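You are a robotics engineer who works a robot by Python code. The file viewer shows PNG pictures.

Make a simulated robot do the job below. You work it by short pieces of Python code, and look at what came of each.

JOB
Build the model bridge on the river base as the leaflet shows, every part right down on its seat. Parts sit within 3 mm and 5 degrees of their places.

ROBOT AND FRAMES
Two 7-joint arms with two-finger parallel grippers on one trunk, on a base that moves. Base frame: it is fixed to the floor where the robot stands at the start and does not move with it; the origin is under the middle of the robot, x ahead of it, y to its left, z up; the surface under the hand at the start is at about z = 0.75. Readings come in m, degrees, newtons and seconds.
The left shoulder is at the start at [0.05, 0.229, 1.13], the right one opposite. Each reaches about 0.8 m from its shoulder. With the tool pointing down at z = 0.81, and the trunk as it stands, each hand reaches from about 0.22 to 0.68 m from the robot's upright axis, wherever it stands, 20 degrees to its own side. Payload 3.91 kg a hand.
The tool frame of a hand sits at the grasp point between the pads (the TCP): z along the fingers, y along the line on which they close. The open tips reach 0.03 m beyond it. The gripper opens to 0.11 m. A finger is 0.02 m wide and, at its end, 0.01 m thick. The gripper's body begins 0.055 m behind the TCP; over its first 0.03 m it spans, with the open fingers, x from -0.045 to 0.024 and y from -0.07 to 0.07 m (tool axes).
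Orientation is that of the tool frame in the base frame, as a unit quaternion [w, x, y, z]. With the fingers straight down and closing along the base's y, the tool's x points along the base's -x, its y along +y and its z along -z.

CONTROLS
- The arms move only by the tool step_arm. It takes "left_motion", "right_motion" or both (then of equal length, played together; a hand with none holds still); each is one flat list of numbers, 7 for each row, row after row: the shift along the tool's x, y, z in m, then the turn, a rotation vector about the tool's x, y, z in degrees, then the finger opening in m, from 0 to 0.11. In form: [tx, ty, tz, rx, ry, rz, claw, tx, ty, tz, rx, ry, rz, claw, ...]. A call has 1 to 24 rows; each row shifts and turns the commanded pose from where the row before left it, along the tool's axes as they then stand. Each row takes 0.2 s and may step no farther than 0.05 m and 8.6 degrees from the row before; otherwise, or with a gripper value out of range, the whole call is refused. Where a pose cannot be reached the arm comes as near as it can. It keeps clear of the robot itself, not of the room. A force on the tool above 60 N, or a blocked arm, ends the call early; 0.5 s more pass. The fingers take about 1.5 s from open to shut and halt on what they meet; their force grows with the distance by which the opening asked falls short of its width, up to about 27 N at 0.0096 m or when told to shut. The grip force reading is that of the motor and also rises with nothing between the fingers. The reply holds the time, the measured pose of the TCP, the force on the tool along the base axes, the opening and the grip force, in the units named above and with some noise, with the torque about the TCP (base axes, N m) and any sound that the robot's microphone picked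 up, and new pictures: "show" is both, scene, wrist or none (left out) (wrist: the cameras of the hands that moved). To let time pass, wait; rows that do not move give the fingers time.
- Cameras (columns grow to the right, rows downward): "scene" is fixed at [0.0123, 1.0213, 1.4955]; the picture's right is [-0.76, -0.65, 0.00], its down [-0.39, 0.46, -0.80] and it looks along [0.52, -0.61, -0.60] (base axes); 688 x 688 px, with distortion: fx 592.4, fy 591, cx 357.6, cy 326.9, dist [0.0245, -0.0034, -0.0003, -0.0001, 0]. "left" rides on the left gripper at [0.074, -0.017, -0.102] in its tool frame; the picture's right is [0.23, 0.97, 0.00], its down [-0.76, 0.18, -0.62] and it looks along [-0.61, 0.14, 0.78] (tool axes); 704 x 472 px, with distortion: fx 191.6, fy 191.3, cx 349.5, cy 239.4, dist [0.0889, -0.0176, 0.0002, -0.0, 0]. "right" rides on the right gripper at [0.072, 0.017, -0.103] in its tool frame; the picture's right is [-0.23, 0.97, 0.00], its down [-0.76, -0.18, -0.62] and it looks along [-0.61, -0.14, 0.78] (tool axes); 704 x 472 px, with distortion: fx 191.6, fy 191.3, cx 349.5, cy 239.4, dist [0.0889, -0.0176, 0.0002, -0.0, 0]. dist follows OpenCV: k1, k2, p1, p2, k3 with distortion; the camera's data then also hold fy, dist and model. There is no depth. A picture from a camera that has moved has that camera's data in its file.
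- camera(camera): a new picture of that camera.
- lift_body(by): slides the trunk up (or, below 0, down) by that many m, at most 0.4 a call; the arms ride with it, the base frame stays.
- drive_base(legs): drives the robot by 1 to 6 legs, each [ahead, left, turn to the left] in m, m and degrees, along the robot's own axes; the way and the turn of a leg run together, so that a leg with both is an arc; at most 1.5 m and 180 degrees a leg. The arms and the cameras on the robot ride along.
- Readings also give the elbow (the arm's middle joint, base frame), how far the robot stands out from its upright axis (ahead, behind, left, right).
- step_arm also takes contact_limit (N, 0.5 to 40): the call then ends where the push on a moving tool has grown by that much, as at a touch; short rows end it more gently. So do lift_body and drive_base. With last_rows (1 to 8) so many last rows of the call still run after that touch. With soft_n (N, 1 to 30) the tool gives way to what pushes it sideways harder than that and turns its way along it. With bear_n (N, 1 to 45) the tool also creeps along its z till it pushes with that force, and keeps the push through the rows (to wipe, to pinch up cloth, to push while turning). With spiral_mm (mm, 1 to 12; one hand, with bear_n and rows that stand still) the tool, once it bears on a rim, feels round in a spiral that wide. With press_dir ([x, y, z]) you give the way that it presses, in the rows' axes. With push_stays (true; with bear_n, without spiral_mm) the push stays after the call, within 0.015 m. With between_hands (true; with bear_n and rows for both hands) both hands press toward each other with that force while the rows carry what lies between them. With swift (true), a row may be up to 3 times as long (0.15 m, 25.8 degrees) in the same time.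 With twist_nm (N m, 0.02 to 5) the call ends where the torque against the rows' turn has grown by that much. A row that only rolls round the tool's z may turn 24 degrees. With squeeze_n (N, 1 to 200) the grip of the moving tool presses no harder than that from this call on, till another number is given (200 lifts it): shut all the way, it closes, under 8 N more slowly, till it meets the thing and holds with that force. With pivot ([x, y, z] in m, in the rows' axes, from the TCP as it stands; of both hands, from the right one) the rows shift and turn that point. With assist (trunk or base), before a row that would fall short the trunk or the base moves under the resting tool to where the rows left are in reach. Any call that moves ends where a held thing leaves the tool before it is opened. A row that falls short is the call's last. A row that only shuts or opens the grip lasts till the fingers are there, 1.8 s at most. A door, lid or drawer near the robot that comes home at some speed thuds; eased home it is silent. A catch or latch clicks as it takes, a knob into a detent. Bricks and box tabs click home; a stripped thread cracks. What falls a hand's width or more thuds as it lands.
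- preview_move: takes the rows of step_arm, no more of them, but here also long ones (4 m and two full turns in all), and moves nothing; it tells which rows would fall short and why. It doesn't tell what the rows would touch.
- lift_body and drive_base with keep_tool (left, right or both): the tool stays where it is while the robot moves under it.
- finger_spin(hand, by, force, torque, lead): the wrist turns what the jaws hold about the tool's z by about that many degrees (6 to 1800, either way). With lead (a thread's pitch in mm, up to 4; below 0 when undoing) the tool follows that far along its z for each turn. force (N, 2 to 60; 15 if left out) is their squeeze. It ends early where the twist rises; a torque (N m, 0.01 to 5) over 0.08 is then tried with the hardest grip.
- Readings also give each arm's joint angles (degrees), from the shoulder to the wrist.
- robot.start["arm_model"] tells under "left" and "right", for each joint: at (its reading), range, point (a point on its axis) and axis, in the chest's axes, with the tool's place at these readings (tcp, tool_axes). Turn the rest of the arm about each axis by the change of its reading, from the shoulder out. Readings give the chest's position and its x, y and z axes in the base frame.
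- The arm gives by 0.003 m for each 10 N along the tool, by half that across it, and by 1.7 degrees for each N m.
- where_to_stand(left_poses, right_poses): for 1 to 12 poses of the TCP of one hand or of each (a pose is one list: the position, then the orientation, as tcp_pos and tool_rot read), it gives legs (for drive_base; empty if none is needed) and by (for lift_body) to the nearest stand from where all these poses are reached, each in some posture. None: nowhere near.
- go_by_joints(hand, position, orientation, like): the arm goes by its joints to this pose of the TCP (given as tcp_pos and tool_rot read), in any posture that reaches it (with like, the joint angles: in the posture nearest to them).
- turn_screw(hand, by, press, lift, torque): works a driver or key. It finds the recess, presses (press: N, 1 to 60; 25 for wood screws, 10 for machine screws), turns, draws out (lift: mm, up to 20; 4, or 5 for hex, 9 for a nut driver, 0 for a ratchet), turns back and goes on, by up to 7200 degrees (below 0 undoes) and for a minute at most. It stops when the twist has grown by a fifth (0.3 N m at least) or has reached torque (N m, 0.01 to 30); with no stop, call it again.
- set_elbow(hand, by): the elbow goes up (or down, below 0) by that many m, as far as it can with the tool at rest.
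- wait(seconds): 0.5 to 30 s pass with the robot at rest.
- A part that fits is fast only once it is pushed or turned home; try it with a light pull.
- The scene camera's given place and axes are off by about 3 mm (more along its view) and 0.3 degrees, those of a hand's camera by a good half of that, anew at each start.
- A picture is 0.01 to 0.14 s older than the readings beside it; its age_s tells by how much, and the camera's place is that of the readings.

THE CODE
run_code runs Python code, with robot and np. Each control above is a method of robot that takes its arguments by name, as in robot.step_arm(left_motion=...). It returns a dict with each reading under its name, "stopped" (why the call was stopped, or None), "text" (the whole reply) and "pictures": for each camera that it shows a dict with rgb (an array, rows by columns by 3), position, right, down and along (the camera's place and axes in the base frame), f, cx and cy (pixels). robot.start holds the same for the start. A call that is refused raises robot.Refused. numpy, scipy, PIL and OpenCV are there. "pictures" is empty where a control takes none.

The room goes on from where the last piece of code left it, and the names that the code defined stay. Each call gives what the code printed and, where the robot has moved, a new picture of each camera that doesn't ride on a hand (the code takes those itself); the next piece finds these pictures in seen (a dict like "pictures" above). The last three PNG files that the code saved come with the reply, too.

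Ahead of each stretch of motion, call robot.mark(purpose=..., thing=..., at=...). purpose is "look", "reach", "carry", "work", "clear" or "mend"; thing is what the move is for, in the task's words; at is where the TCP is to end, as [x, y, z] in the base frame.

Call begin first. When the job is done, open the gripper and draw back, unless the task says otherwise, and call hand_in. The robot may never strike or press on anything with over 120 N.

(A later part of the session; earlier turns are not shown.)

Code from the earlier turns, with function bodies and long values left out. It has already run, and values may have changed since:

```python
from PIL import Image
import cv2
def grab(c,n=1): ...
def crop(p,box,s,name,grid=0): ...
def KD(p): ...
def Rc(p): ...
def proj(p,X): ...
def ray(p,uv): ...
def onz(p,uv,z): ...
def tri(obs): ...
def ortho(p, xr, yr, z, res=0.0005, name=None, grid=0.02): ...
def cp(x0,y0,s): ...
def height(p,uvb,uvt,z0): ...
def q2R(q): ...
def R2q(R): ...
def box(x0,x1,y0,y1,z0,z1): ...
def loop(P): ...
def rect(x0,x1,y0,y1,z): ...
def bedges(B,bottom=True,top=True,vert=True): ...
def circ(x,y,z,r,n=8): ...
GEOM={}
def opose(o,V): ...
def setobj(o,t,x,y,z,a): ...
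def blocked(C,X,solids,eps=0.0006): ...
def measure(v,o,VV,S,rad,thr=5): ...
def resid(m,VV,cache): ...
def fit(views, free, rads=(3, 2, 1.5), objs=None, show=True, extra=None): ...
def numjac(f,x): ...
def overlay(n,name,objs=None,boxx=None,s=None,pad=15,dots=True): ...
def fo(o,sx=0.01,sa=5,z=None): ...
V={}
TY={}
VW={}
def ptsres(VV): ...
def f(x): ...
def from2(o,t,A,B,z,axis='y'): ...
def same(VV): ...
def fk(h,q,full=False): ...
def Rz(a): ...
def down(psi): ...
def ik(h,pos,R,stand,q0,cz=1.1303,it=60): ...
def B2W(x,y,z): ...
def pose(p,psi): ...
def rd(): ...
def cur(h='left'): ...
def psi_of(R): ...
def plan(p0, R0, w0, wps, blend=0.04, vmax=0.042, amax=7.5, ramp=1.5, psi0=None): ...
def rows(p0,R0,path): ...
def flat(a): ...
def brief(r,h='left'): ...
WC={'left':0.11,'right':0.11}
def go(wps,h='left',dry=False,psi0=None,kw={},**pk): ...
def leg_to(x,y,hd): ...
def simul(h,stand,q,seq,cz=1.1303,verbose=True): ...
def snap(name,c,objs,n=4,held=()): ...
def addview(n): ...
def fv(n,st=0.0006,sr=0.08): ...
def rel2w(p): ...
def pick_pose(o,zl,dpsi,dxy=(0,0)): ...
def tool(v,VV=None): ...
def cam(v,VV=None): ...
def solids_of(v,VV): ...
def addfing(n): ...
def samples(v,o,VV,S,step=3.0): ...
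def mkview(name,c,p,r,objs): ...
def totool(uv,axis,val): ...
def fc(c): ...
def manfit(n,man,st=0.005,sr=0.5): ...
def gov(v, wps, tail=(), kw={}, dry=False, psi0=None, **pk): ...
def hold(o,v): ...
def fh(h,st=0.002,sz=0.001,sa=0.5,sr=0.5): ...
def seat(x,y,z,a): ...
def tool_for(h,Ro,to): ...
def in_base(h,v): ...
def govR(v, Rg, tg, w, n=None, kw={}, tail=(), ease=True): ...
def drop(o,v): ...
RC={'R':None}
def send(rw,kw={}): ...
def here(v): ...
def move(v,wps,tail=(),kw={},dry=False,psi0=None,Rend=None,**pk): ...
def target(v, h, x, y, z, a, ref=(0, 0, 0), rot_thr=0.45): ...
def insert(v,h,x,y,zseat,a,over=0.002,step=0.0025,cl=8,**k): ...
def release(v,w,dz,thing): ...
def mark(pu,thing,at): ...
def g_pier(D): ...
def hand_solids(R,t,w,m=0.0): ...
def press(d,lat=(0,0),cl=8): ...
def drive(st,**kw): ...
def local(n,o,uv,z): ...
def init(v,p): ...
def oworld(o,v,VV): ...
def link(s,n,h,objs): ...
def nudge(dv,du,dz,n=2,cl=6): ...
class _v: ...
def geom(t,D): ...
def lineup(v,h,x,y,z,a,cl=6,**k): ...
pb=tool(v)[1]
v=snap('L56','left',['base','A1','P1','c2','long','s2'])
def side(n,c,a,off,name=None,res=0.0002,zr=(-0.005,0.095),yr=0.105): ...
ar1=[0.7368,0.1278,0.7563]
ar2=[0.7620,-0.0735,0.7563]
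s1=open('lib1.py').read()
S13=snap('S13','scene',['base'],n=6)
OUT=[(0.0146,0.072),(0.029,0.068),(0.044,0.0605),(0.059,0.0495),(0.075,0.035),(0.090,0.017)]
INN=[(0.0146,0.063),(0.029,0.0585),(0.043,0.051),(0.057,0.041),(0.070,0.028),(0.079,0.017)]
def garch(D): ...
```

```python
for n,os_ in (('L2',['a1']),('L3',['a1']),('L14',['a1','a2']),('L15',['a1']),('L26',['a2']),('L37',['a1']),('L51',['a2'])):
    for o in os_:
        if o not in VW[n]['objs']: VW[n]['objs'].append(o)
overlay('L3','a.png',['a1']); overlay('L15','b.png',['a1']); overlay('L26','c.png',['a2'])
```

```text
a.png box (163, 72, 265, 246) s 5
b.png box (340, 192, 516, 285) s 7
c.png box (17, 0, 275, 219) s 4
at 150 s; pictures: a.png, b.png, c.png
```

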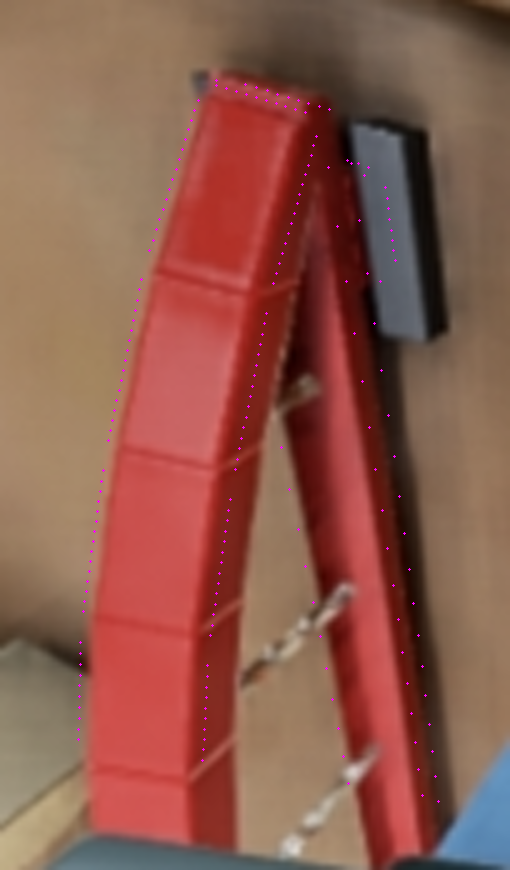

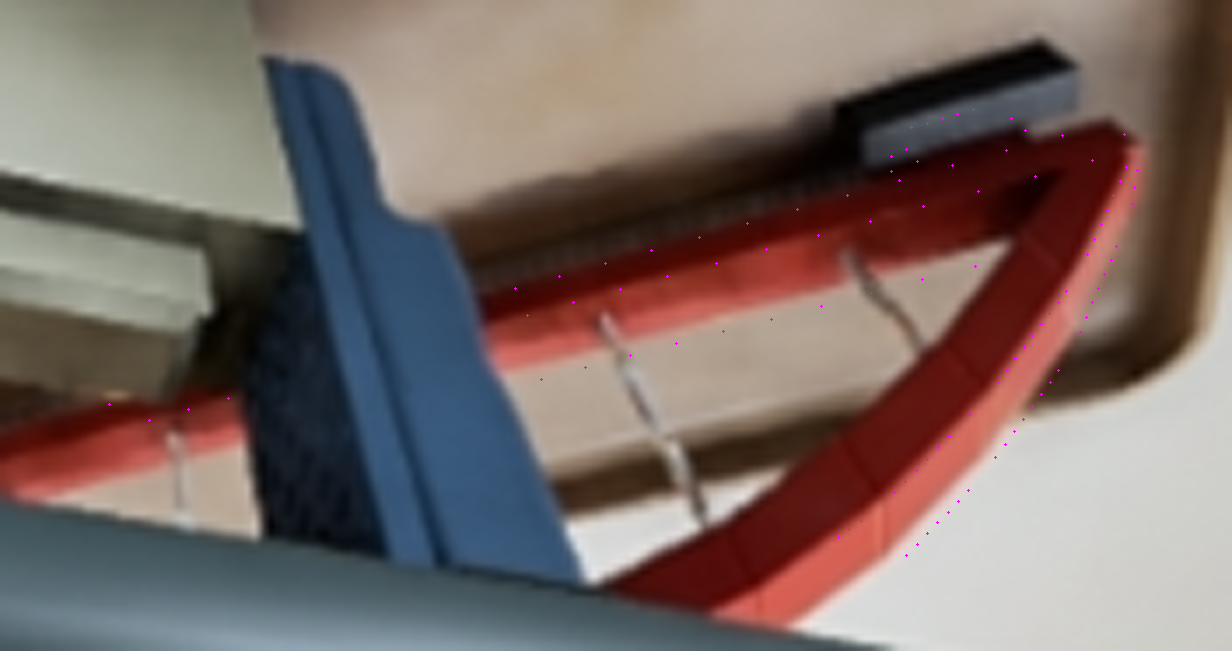

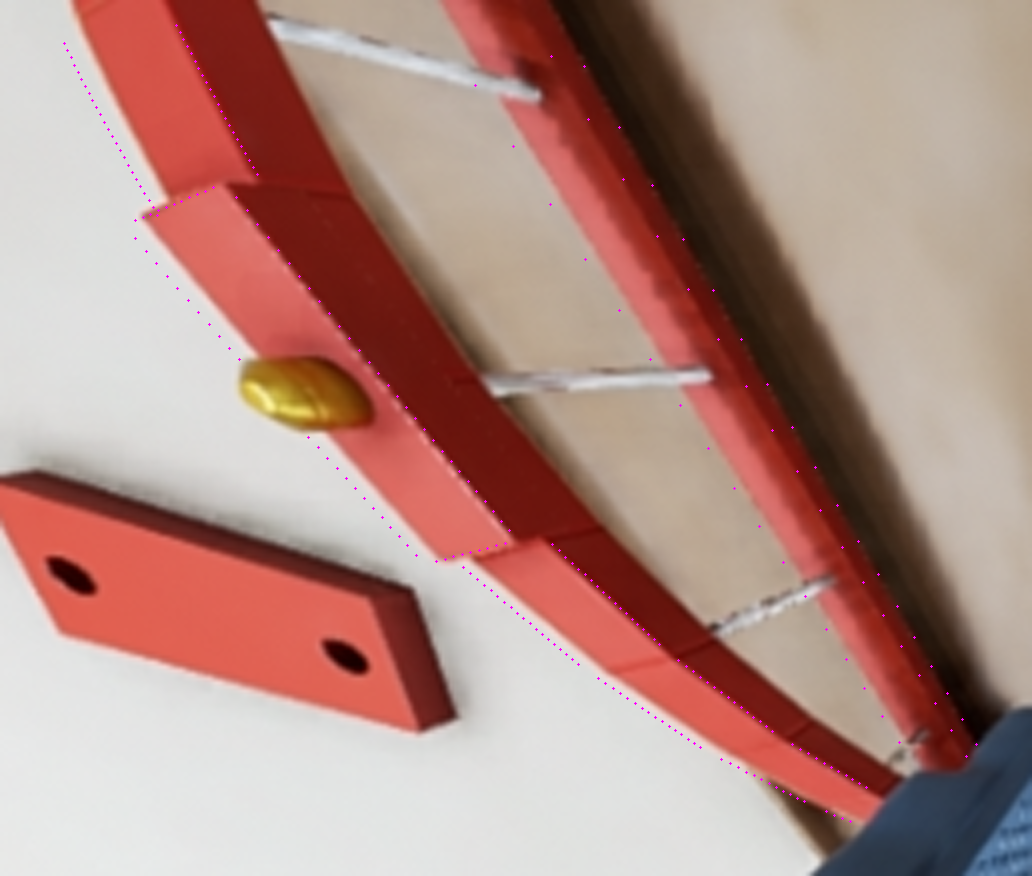

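```python
V.update(dict(Ax=0.005,Arx=0.005,Acx=0.005,Afx=0.005,Ahs=0.087,Azc=0.014,AH=0.055,Ad=0.0045,Az1=0.010,Az2=0.0165))
def garch(D):
    S=[];E=[]
    B=box(-D['Ax'],D['Ax'],-D['AL'],D['AL'],D['Az1'],D['Az2']); S.append(B); E+=bedges(B)
    f=np.arange(7)/6; K=np.c_[f*D['Ahs'],D['Azc']+D['AH']*(1-f*f)]
    for s in (1,-1):
        F=box(-D['Afx'],D['Afx'],s*D['Afu']-D['Afy'],s*D['Afu']+D['Afy'],0,D['Az1']); S.append(F); E+=bedges(F,top=False)
        for i in range(6):
            d=K[i+1]-K[i]; d=d/np.linalg.norm(d); n=np.array([-d[1],d[0]])*D['Ad']
            P=[K[i]+n,K[i+1]+n,K[i+1]-n,K[i]-n]
            S.append(np.array([[q*D['Arx'],s*y,z] for q in (1,-1) for y,z in P]))
            for q in (1,-1):
                if i>0: E.append(tuple(np.array([q*D['Arx'],s*y,z]) for y,z in P[:2]))
                if i<5: E.append(tuple(np.array([q*D['Arx'],s*y,z]) for y,z in P[2:]))
    C=box(-D['Acx'],D['Acx'],-D['Acy'],D['Acy'],D['Acb']+0.003,D['Acz']); S.append(C); E+=loop(C[4:])
    r=D['Apr']*0.9; S.append(box(-r,r,-r,r,D['Acz'],D['Acz']+D['Aph']*0.8))
    return S,np.array(E)
GEOM['arch']=garch
vs=['L2','L3','L14','L15','L26','L37','L51']
for n in vs: print(n,VW[n]['objs'],[round(V[n+'.d'+k]*1000,1) for k in 'xyz'])
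# rails hide the feet
def grail(D):
    S=[box(q*0.0055,q*0.0125,s*0.0778-0.014,s*0.0778+0.014,0,0.008) for q in (1,-1) for s in (1,-1)]
    return S,np.zeros((0,2,3))
GEOM['rail']=grail
for o in ('a1','a2'): setobj('r'+o,'rail',*[V[o+'.'+k] for k in 'xyza'])
for n in vs:
    for o in ('ra1','ra2'):
        if o not in VW[n]['occ']: VW[n]['occ'].append(o)
fr={**fo('a1',0.003,1),**fo('a2',0.003,1),'Ax':0.001,'Arx':0.001,'Acx':0.001,'Ahs':0.003,'Azc':0.003,'AH':0.003,'Ad':0.001,'Az1':0.002,'Az2':0.002,'AL':0.002,'Acy':0.001,'Acz':0.002}
for n in vs: fr.update(fv(n,0.001,0.15))
fit(vs,fr,rads=(4,3,2,1.5),objs=['a1','a2'])
overlay('L3','a.png',['a1']); overlay('L15','b.png',['a1']); overlay('L26','c.png',['a2'])
```

```text
L2 ['A1', 'P2', 'c2', 's1', 'long', 'f_L2', 'a1'] [-0.6, -0.1, 0.8]
L3 ['s1', 'long', 'f_L3', 'hA1', 'a1'] [-1.3, -0.2, -0.8]
L14 ['P2', 'base', 's1', 'long', 'c1', 'c2', 's2', 'P1', 'br', 'a1', 'a2'] [-1.1, -0.0, 0.4]
L15 ['s1', 'long', 'c1', 'c2', 's2', 'hP2', 'a1'] [-1.6, -0.5, -0.0]
L26 ['c1', 'c2', 's1', 'long', 's2', 'br', 'a2'] [-0.7, -0.0, 0.8]
L37 ['s1', 'long', 'base', 'a1'] [0.7, 0.3, 0.9]
L51 ['s2', 'a2'] [0.3, 0.5, 0.3]
L2/a1 n107 0.17; L3/a1 n152 0.26; L14/a1 n119 0.12; L14/a2 n9 0.83; L15/a1 n76 0.15; L26/a2 n278 0.13; L37/a1 n164 0.09; L51/a2 n272 0.17
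a1.x=736.7±0.5, a1.y=127.7±0.5, a1.a=7.30±0.13, a2.x=761.6±0.8, a2.y=-74.7±0.7, a2.a=7.35±0.16, Ax=4.9±0.1, Arx=4.8±0.0, Acx=4.8±0.1, Ahs=86.2±1.1, Azc=14.5±1.4, AH=53.8±1.3, Ad=4.5±0.0, Az1=9.8±0.6, Az2=15.9±0.6, AL=91.4±0.4, Acy=14.8±0.1, Acz=74.8±0.5, L2.dx=0.1±0.6, L2.dy=0.1±0.6, L2.dz=0.3±0.8, L2.wx=0.02±0.14, L2.wy=0.01±0.13, L2.wz=0.02±0.14, L3.dx=0.1±0.7, L3.dy=-0.0±0.6, L3.dz=0.4±0.8, L3.wx=0.00±0.14, L3.wy=0.06±0.13, L3.wz=-0.01±0.13, L14.dx=-0.4±0.7, L14.dy=-0.2±0.6, L14.dz=-0.3±0.7, L14.wx=-0.03±0.14, L14.wy=0.00±0.14, L14.wz=0.03±0.13, L15.dx=-0.5±0.7, L15.dy=-0.2±0.7, L15.dz=-0.5±0.7, L15.wx=-0.02±0.14, L15.wy=0.02±0.15, L15.wz=-0.00±0.14, L26.dx=-0.4±0.7, L26.dy=0.1±0.7, L26.dz=-0.2±0.6, L26.wx=0.02±0.13, L26.wy=0.10±0.13, L26.wz=-0.03±0.13, L37.dx=1.1±0.7, L37.dy=0.3±0.6, L37.dz=0.6±0.6, L37.wx=-0.00±0.12, L37.wy=-0.06±0.13, L37.wz=-0.01±0.13, L51.dx=0.2±0.7, L51.dy=-0.0±0.8, L51.dz=-0.0±0.6, L51.wx=0.01±0.11, L51.wy=0.02±0.13, L51.wz=0.01±0.13
a.png box (165, 70, 263, 245) s 5
b.png box (339, 195, 517, 283) s 7
c.png box (21, 0, 272, 218) s 4
at 150 s; pictures: a.png, b.png, c.png
```

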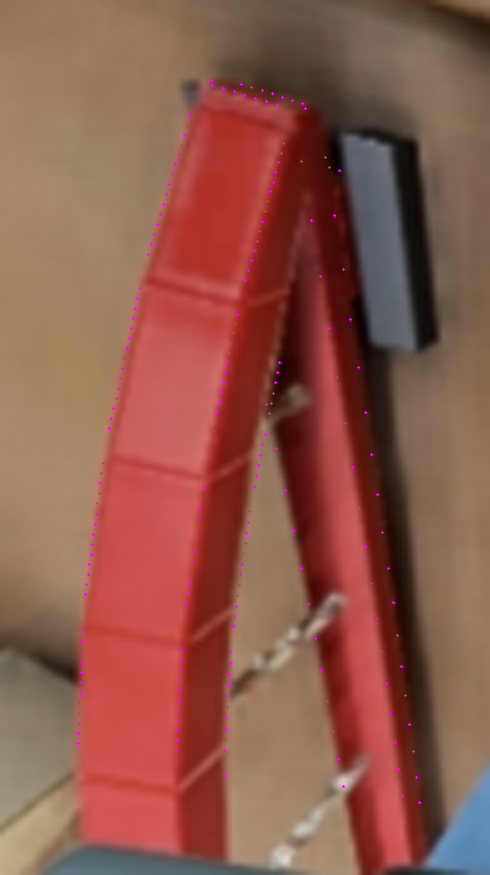

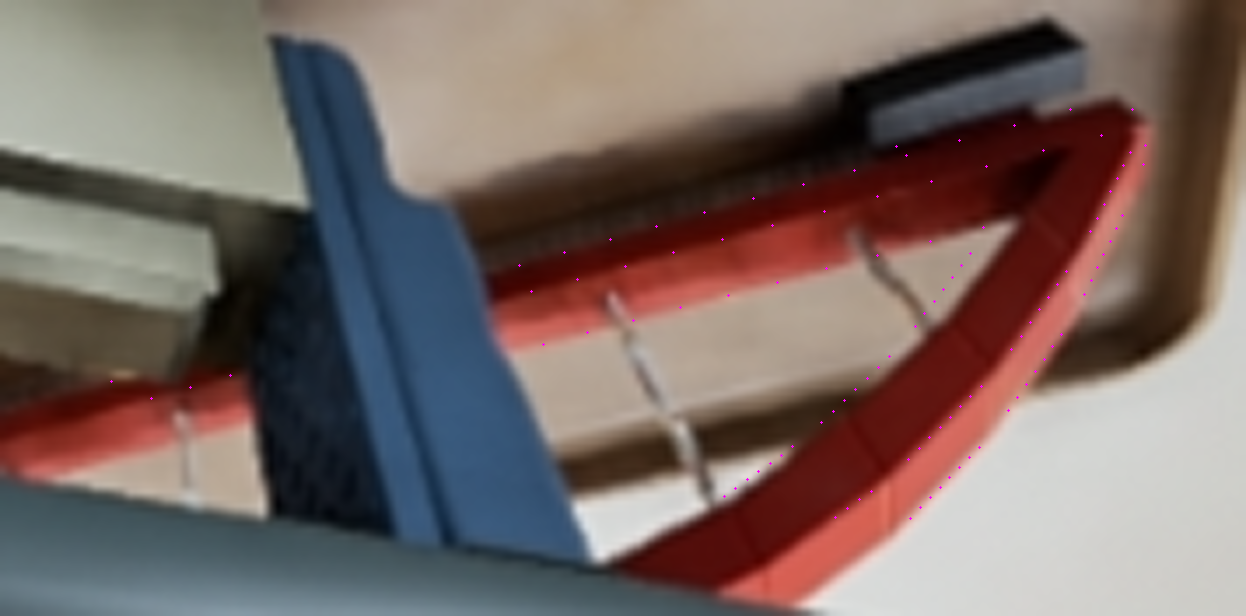

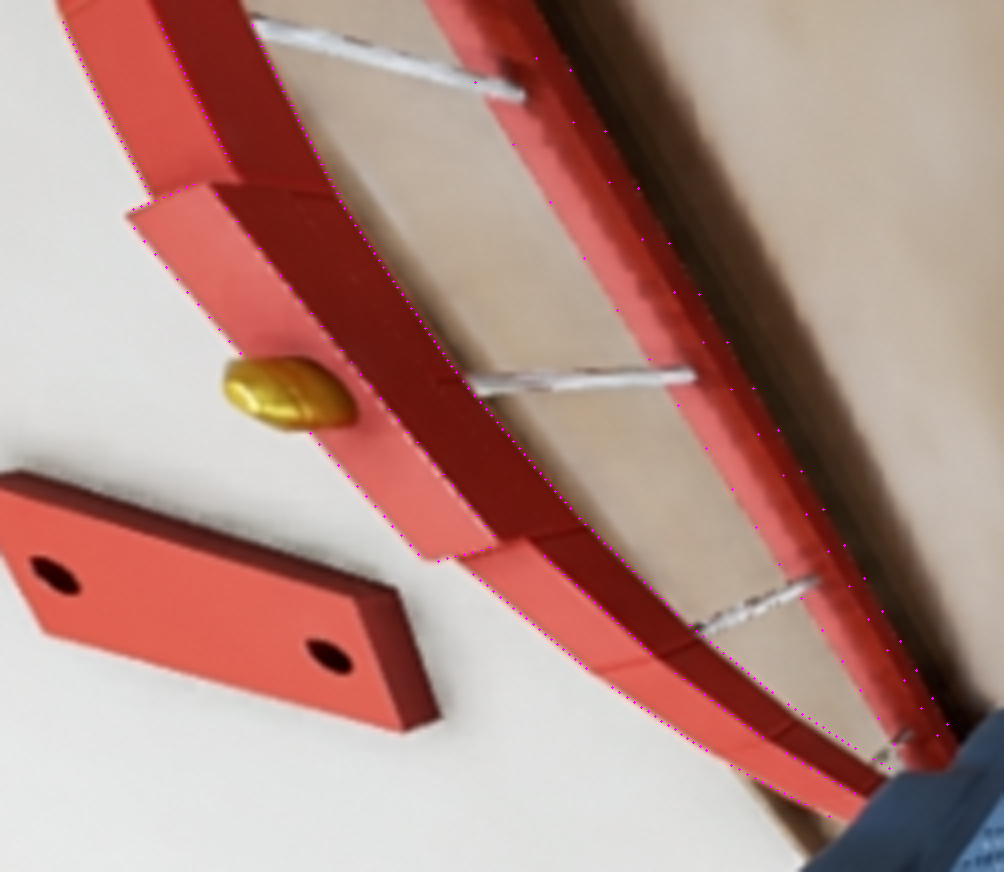

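```python
for o in ('a1','a2'): setobj('r'+o,'rail',*[V[o+'.'+k] for k in 'xyza'])
pg,ps=pick_pose('a1',0.077,90); print(pg,ps,here(v),RC['R'],WC)
ph=pg+[0,0,0.052]
wps=[(np.array([pg[0]-0.02,pg[1]+0.03,0.925]),ps,0.036),(ph,ps,0.036)]
pa=move(v,wps,dry=True,blend=0.05)
for p,R,w in pa: print(np.round(p,3),round(psi_of(R),1),round(w,3))
```

```text
[0.7367 0.1277 0.8333] 97.29979515439588 [0.5521 0.4219 0.9223] [[-0.236   0.9717  0.0041]
 [ 0.9717  0.2361 -0.0066]
 [-0.0074  0.0025 -1.    ]] {'left': 0.074, 'right': 0.11}
11 rows; every row is in reach
[0.559 0.411 0.922] 103.4 0.072
[0.578 0.38  0.923] 102.6 0.068
[0.598 0.348 0.923] 101.9 0.063
[0.618 0.316 0.923] 101.1 0.059
[0.638 0.285 0.924] 100.4 0.054
[0.657 0.253 0.924] 99.6 0.05
[0.677 0.221 0.924] 98.8 0.045
[0.697 0.19  0.924] 98.1 0.041
[0.716 0.159 0.918] 97.5 0.037
[0.732 0.135 0.895] 97.3 0.036
[0.737 0.128 0.885] 97.3 0.036
at 150 s; pictures: scene
```

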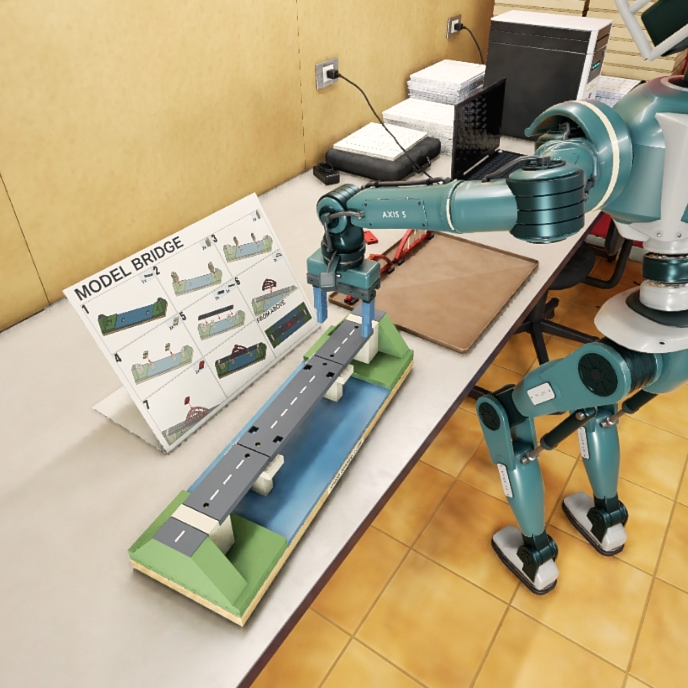

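```python
mark('reach','first arch',pg)
r=move(v,wps,blend=0.05)
v=snap('L57','left',['a1','a2']); v['occ']+=['ra1','ra2']; init(v,ph)
print(v['tt'])
fit(['L57'],{**fv('L57',0.002,0.3)},rads=(5,3,2,1.5))
overlay('L57','a.png',['a1'])
Image.fromarray(cv2.resize(v['rgb'],None,fx=2,fy=2,interpolation=cv2.INTER_CUBIC)).save('b.png')
print(here(v))
```

```text
t=153.0 stopped=None tcp=[0.7367, 0.1303, 0.8862] psi=97.54 zaxis=[ 0.0015 -0.0013] F=[-1.1, 0.6, 0.3] mean=None M=[0.02, 0.03, -0.02] w=0.0371 gf=0.0 q=[64.8, 80.8, -72.6, 110.6, 83.7, -84.2, -30.9] elbow=[0.5362, 0.3517, 1.1084] base=[0.23, -0.1005, -22.2] chest=[0.2304, -0.0995, 1.1324]
   >> left joints allow a turn about the tool's z of: [140.0, -200.0]
   cmd psi 97.30 [0. 0.]
[0.738  0.1298 0.8876]
L57/a1 n186 0.53; L57/a2 n4 0.38
L57.dx=-0.1±0.3, L57.dy=0.1±0.5, L57.dz=-0.2±0.9, L57.wx=-0.16±0.26, L57.wy=0.53±0.22, L57.wz=-0.07±0.14
a.png box (315, 36, 393, 247) s 4
[0.7379 0.1299 0.8874]
at 153 s; pictures: scene, a.png, b.png
```

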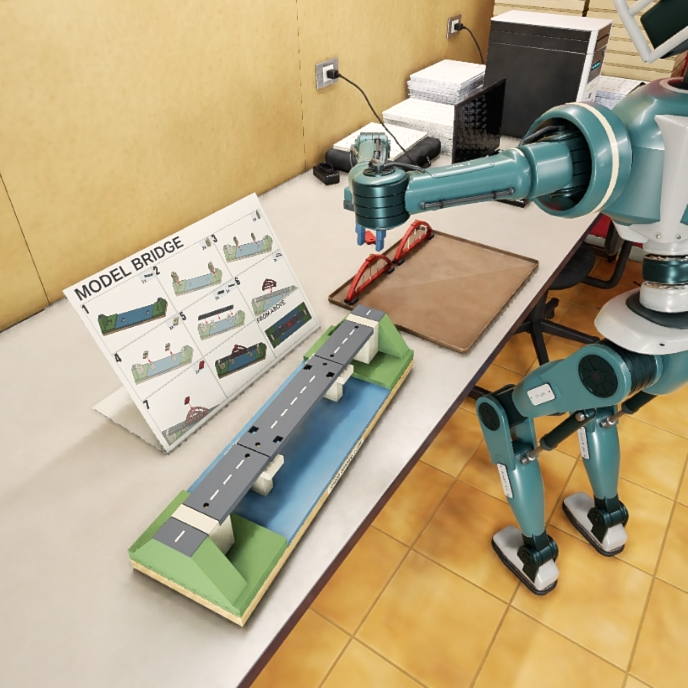

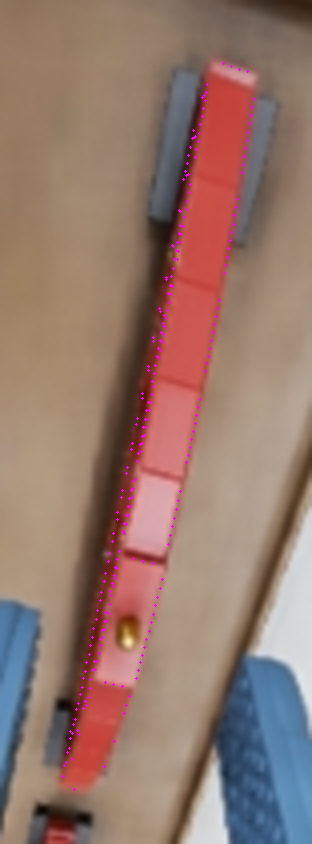

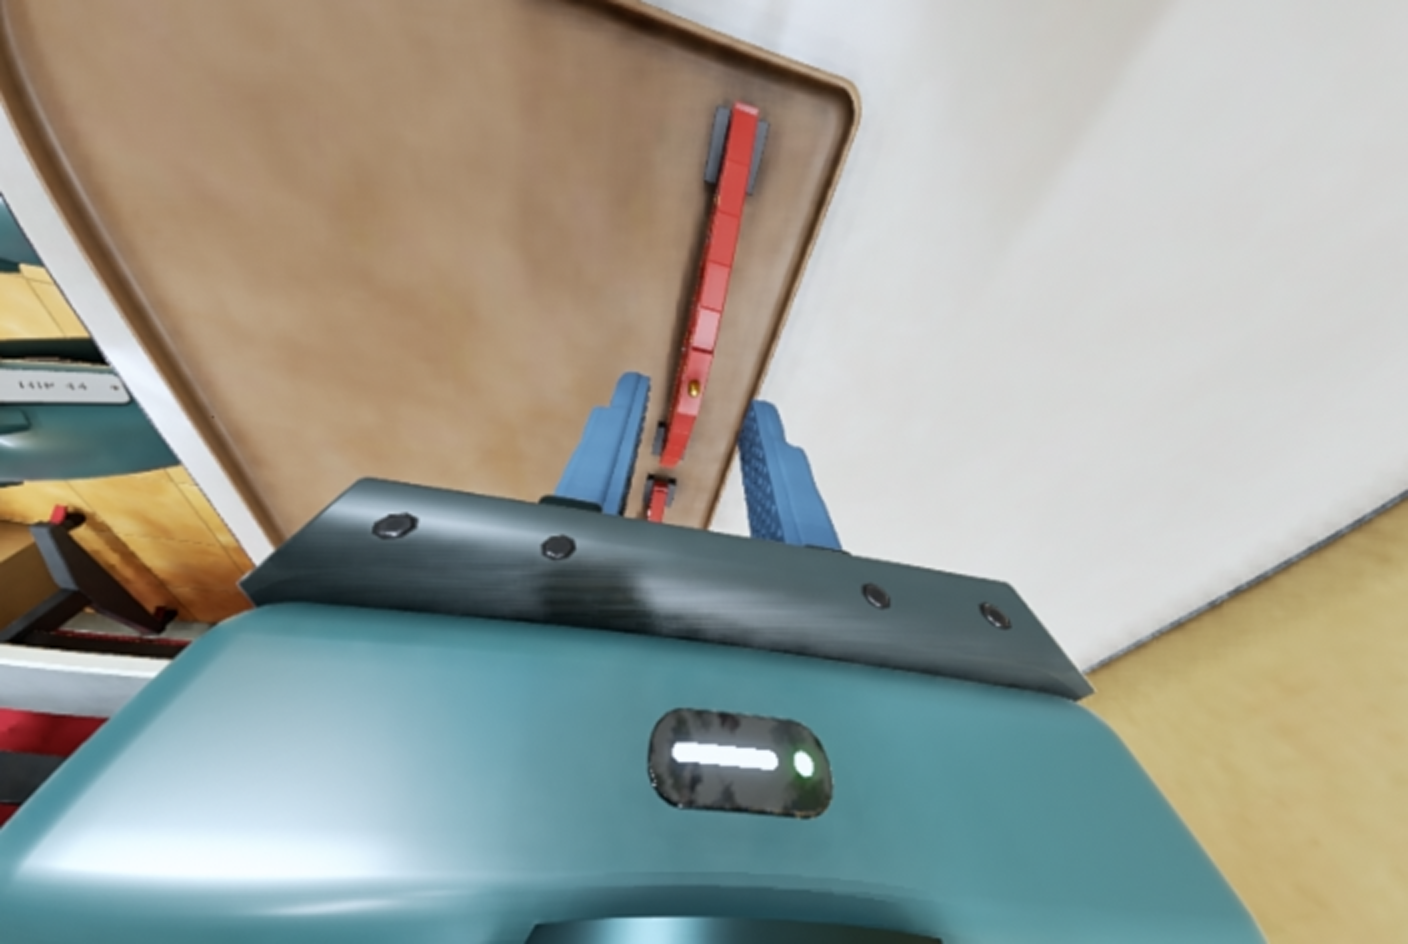

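```python
def garchT(D):
    S,_=garch(D); E=[]
    f=np.arange(7)/6; K=np.c_[f*D['Ahs'],D['Azc']+D['AH']*(1-f*f)]
    d=np.diff(K,axis=0); d/=np.linalg.norm(d,axis=1,keepdims=True); N=np.c_[-d[:,1],d[:,0]]*D['Ad']; x=D['Arx']
    for s in (1,-1):
        for i in range(1,6):
            P=[K[i]+N[i],K[i+1]+N[i]]
            for q in (1,-1): E.append(tuple(np.array([q*x,s*y,z]) for y,z in P))
            if i>1:
                y,z=K[i]+(N[i]+N[i-1])/2*1.02; E.append((np.array([-x,s*y,z]),np.array([x,s*y,z])))
        E.append((np.array([-x,s*D['AL'],D['Az2']]),np.array([x,s*D['AL'],D['Az2']])))
    E+=rect(-x,x,-D['Acy'],D['Acy'],D['Acz'])
    return S,np.array(E)
GEOM['archT']=garchT
TY['a1']='archT'; v['objs']=['a1']
fit(['L57'],{**fv('L57',0.002,0.3)},rads=(3,2,1.5))
overlay('L57','a.png',['a1'],boxx=(325,40,395,140),s=10); overlay('L57','b.png',['a1'],boxx=(310,140,380,240),s=10)
print(here(v), psi_of(tool(v)[0]))
```

```text
L57/a1 n98 0.35
L57.dx=-0.2±0.4, L57.dy=-0.0±0.5, L57.dz=-0.6±1.0, L57.wx=-0.04±0.26, L57.wy=0.09±0.26, L57.wz=0.15±0.19
a.png box (325, 40, 395, 140) s 10
b.png box (310, 140, 380, 240) s 10
[0.7378 0.1298 0.887 ] 97.8092863513086
at 153 s; pictures: a.png, b.png
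```

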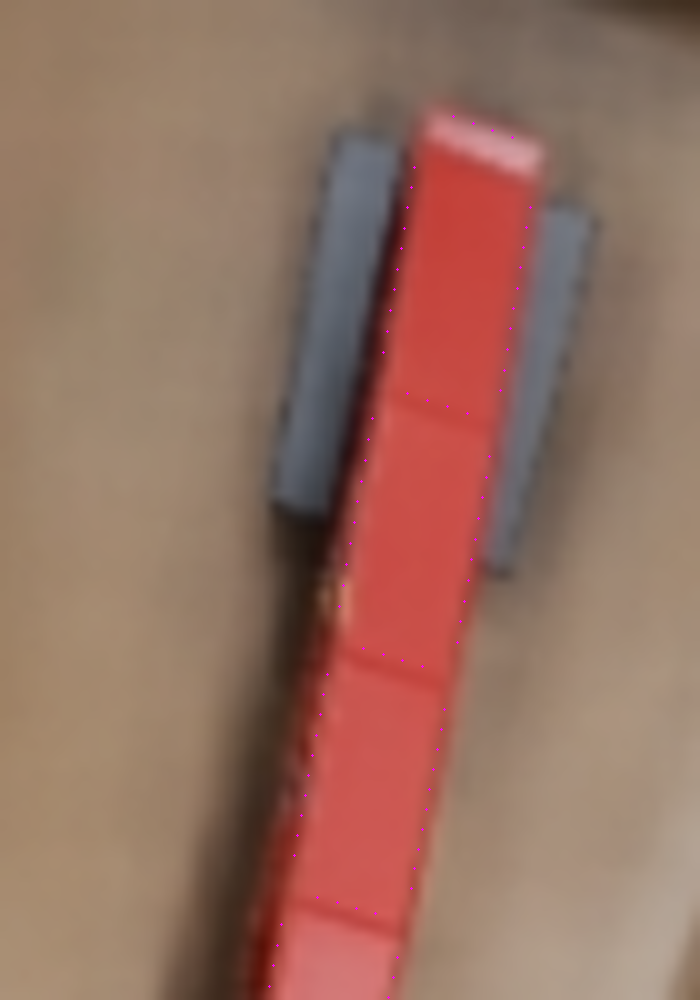

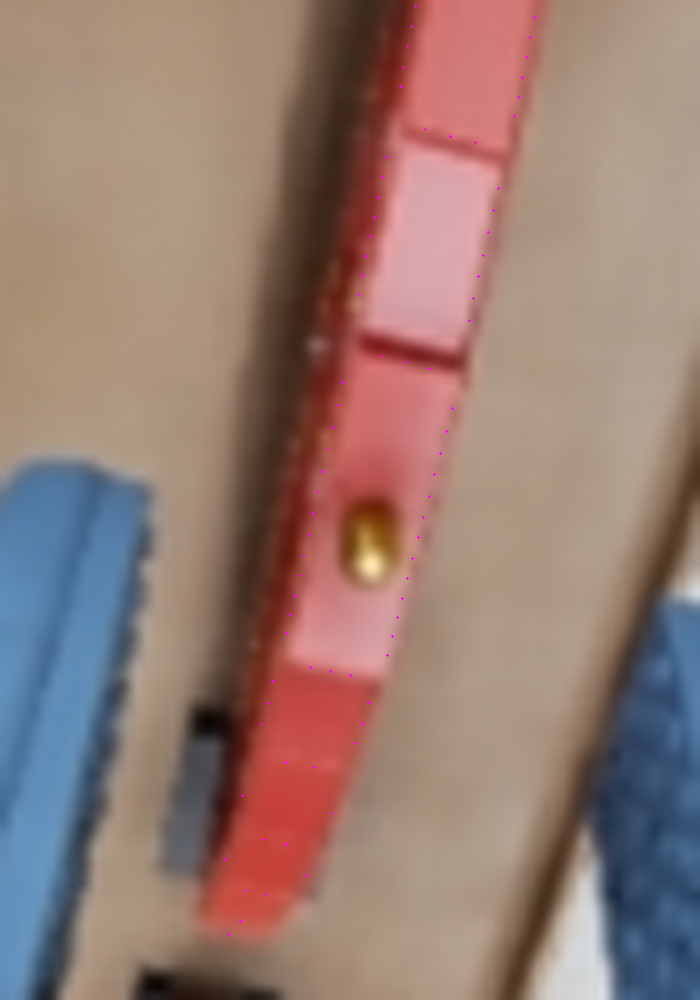

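```python
r=move(v,[(pg,97.0,0.030)],tail=[0.0],vmax=0.025,kw=dict(squeeze_n=200))
v=snap('L58','left',['a1']); v['occ']+=['ra1']; init(v,pg)
print(v['tt'])
Image.fromarray(cv2.resize(v['rgb'],None,fx=2,fy=2,interpolation=cv2.INTER_CUBIC)).save('b.png')
fit(['L58'],{**fv('L58',0.001,0.3)},rads=(4,3,2,1.5))
overlay('L58','a.png',['a1'])
print(here(v),psi_of(tool(v)[0]))
```

```text
t=154.9 stopped=None tcp=[0.7346, 0.1273, 0.833] psi=97.13 zaxis=[ 0.003  -0.0026] F=[0.9, -0.6, -0.3] mean=None M=[0.01, 0.0, -0.01] w=0.0095 gf=27.2 q=[63.6, 78.7, -80.7, 108.3, 79.8, -75.8, -30.5] elbow=[0.5433, 0.3467, 1.0953] base=[0.23, -0.1005, -22.2] chest=[0.2304, -0.0995, 1.1322]
   >> left joints allow a turn about the tool's z of: [140.0, -200.0]
   cmd psi 97.00 [0. 0.]
[0.7359 0.1281 0.8331]
L58/a1 n124 0.46
L58.dx=0.4±0.2, L58.dy=-0.4±0.3, L58.dz=-0.0±0.6, L58.wx=-0.03±0.24, L58.wy=-0.04±0.26, L58.wz=-0.02±0.20
a.png box (324, 21, 404, 263) s 4
[0.7364 0.1277 0.8331] 97.13157390133321
at 155 s; pictures: scene, b.png, a.png
```

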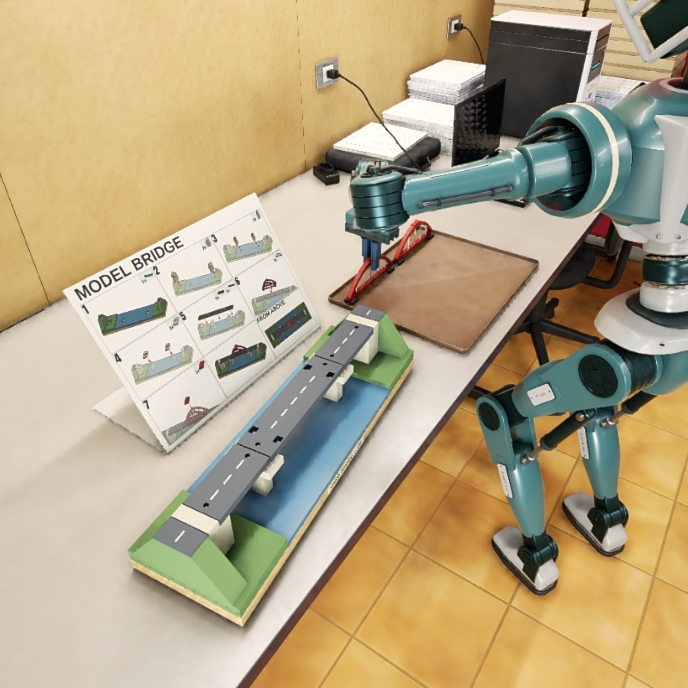

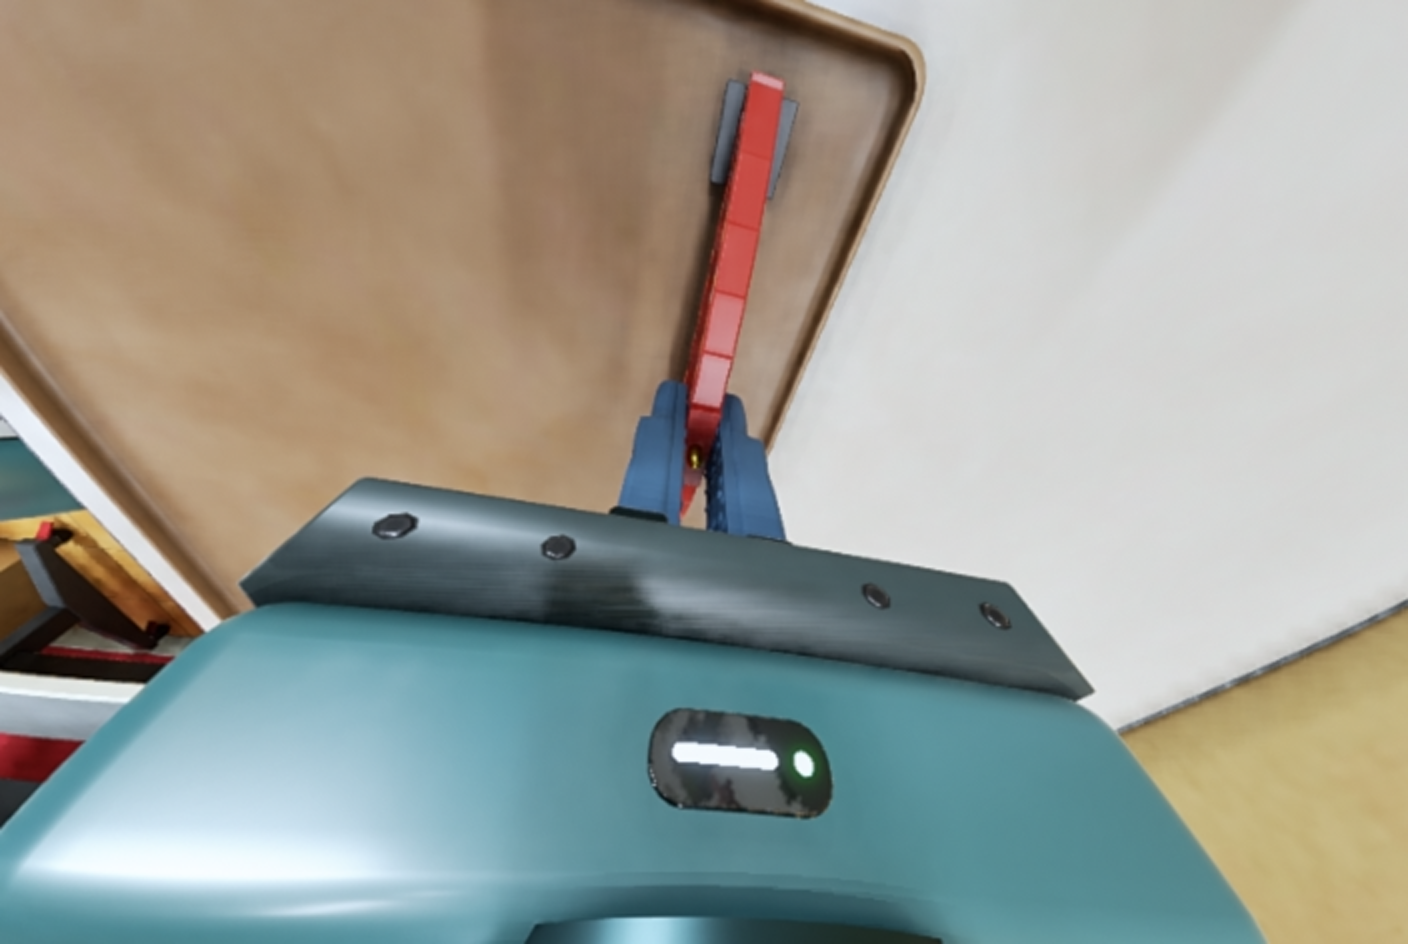

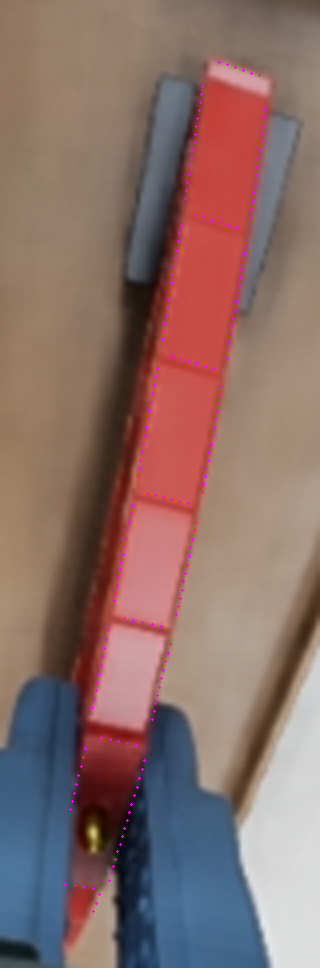

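```python
h=hold('a1',v); print({k:round(V[h+'.'+k],4) for k in 'xyzrpa'})
print('long',in_base('long',v))
Rl,tl=opose('long',V); Rb,tb=opose('base',V); lc=Rb.T@(tl-tb); la=V['long.a']-V['base.a']; print(lc,la)
def aseat(q): 
    p=lc+Rz(la)@np.array([q*V['qx'],0,0]); return p[0],p[1],lc[2]+V['dh']-V['Az1'],la
sx,sy,sz,sa=aseat(-1); print(sx,sy,sz,sa)
Ro,to=seat(sx,sy,sz+V['Az1']+0.010,sa); Rt_,pt=tool_for(h,Ro,to); print(pt,psi_of(Rt_),Rt_[:2,2])
p0=here(v); pse=psi_of(Rt_)
m1=B2W(0.075,-0.43,0); m1[2]=0.975
m2=B2W(sx,-0.03,0); m2[2]=0.975
wps=[(p0+[0,0,0.07],97.0,0.0),(m1,99,0.0),(m2,pse,0.0),(pt,pse,0.0)]
pa=move(v,wps,dry=True,blend=[0.04,0.05,0.04])
for p,R,w in pa: print(np.round(p,3),np.round(Rb.T@(p-tb),3),round(psi_of(R),1),round(w,3))
```

```text
{'x': 0.0002, 'y': 0.0003, 'z': 0.0768, 'r': 180.1931, 'p': -0.0516, 'a': 89.8318}
long (array([ 0.16, -0.39, 99.24]), array([0.15, 0.  , 0.29]))
[ 0.0002 -0.0004  0.0992] 0.2928878984782841
-0.020740546179995246 -0.0004967837405540072 0.10081359613533557 0.2928878984782841
[0.4906 0.5779 0.9494] 104.29200942645947 [ 0.0017 -0.003 ]
17 rows; every row is in reach
[0.736 0.128 0.846] [ 0.107 -0.497  0.094] 97.0 0.0
[0.735 0.129 0.885] [ 0.106 -0.496  0.133] 97.0 0.0
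[0.724 0.142 0.92 ] [ 0.099 -0.48   0.168] 97.5 0.0
[0.707 0.164 0.947] [ 0.087 -0.455  0.195] 98.2 0.0
[0.688 0.191 0.967] [ 0.075 -0.424  0.215] 99.0 0.0
[0.669 0.224 0.975] [ 0.065 -0.387  0.223] 99.6 0.0
[0.65  0.259 0.975] [ 0.056 -0.349  0.223] 100.1 0.0
[0.632 0.293 0.975] [ 0.047 -0.311  0.223] 100.6 0.0
[0.614 0.328 0.975] [ 0.037 -0.273  0.223] 101.1 0.0
[0.596 0.363 0.975] [ 0.028 -0.235  0.223] 101.6 0.0
[0.578 0.397 0.975] [ 0.019 -0.197  0.223] 102.1 0.0
[0.56  0.432 0.975] [ 0.01  -0.159  0.223] 102.6 0.0
[0.542 0.466 0.975] [ 0.001 -0.121  0.223] 103.1 0.0
[0.523 0.501 0.975] [-0.008 -0.083  0.223] 103.6 0.0
[0.506 0.536 0.973] [-0.017 -0.045  0.221] 104.1 0.0
[0.493 0.568 0.958] [-0.021 -0.01   0.206] 104.3 0.0
[0.491 0.578 0.949] [-0.021 -0.     0.197] 104.3 0.0
at 155 s; pictures: scene
```

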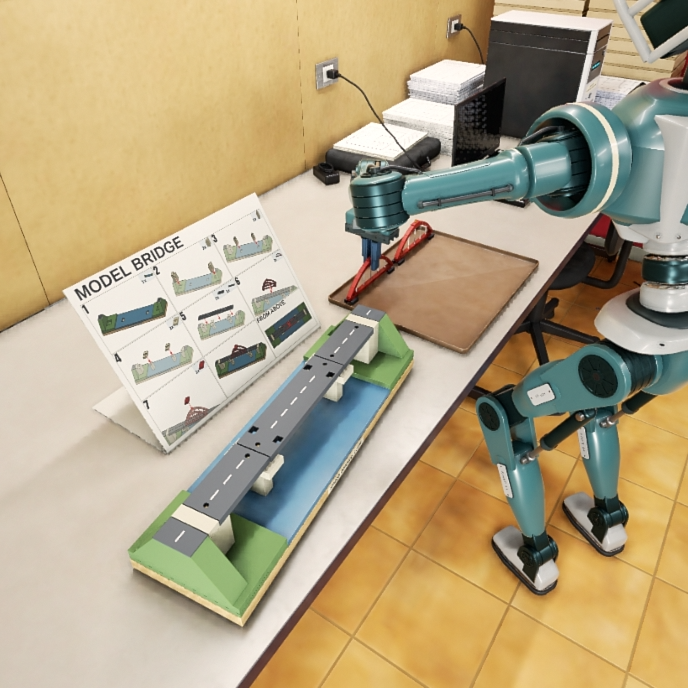

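```python
mark('carry','first arch',pt-[0,0,0.020])
r=move(v,wps,blend=[0.04,0.05,0.04],ramp=2)
OB=['base','long','s1','s2','c1','c2','A1','A2','P1','P2']
v=snap('L59','left',OB,held=[h]); init(v,pt)
S=snap('S14','scene',OB,n=8)
print(v['tt'])
Image.fromarray(cv2.resize(v['rgb'],None,fx=2,fy=2,interpolation=cv2.INTER_CUBIC)).save('b.png')
fit(['L59'],{**fv('L59',0.002,0.3),**fh(h,0.0005,0.0005,0.4,0.4)},rads=(4,3,2,1.5))
overlay('L59','a.png',[h,'long'])
print(here(v),psi_of(tool(v)[0])); print(in_base(h,v),np.round([sx*1000,sy*1000,sz*1000,sa],2))
Image.fromarray(cv2.resize(S['rgb'][330:480,220:370],None,fx=7,fy=7,interpolation=cv2.INTER_CUBIC)).save('c.png')
```

```text
t=159.4 stopped=None tcp=[0.4896, 0.5769, 0.9478] psi=104.54 zaxis=[ 0.0032 -0.0024] F=[-1.4, -0.2, -0.1] mean=None M=[0.01, 0.0, -0.02] w=0.0094 gf=27.1 q=[81.4, 135.6, -91.0, 78.0, 97.7, -84.4, -111.5] elbow=[0.2588, 0.3893, 1.1643] base=[0.23, -0.1005, -22.2] chest=[0.2297, -0.0984, 1.1348]
   >> left joints allow a turn about the tool's z of: [60.0, -290.0]
   cmd psi 104.29 [0. 0.]
[0.49   0.5776 0.9486]
L59/base n49 0.16; L59/long n104 0.17; L59/s1 n19 0.06; L59/c1 n46 0.23; L59/ha1 n128 0.36
L59.dx=-0.6±0.3, L59.dy=0.3±0.4, L59.dz=0.3±0.5, L59.wx=-0.07±0.22, L59.wy=-0.16±0.17, L59.wz=-0.00±0.10, ha1.x=0.5±0.2, ha1.y=0.1±0.3, ha1.z=76.7±0.4, ha1.a=89.73±0.18, ha1.r=180.39±0.24, ha1.p=0.17±0.26
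a.png box (323, 0, 475, 264) s 3
[0.4894 0.5779 0.949 ] 104.61666261105074
(array([-21.87,  -0.11, 120.24]), array([ 0.1 , -0.38,  0.72])) [-20.74  -0.5  100.81   0.29]
at 159 s; pictures: scene, b.png, a.png, c.png
```

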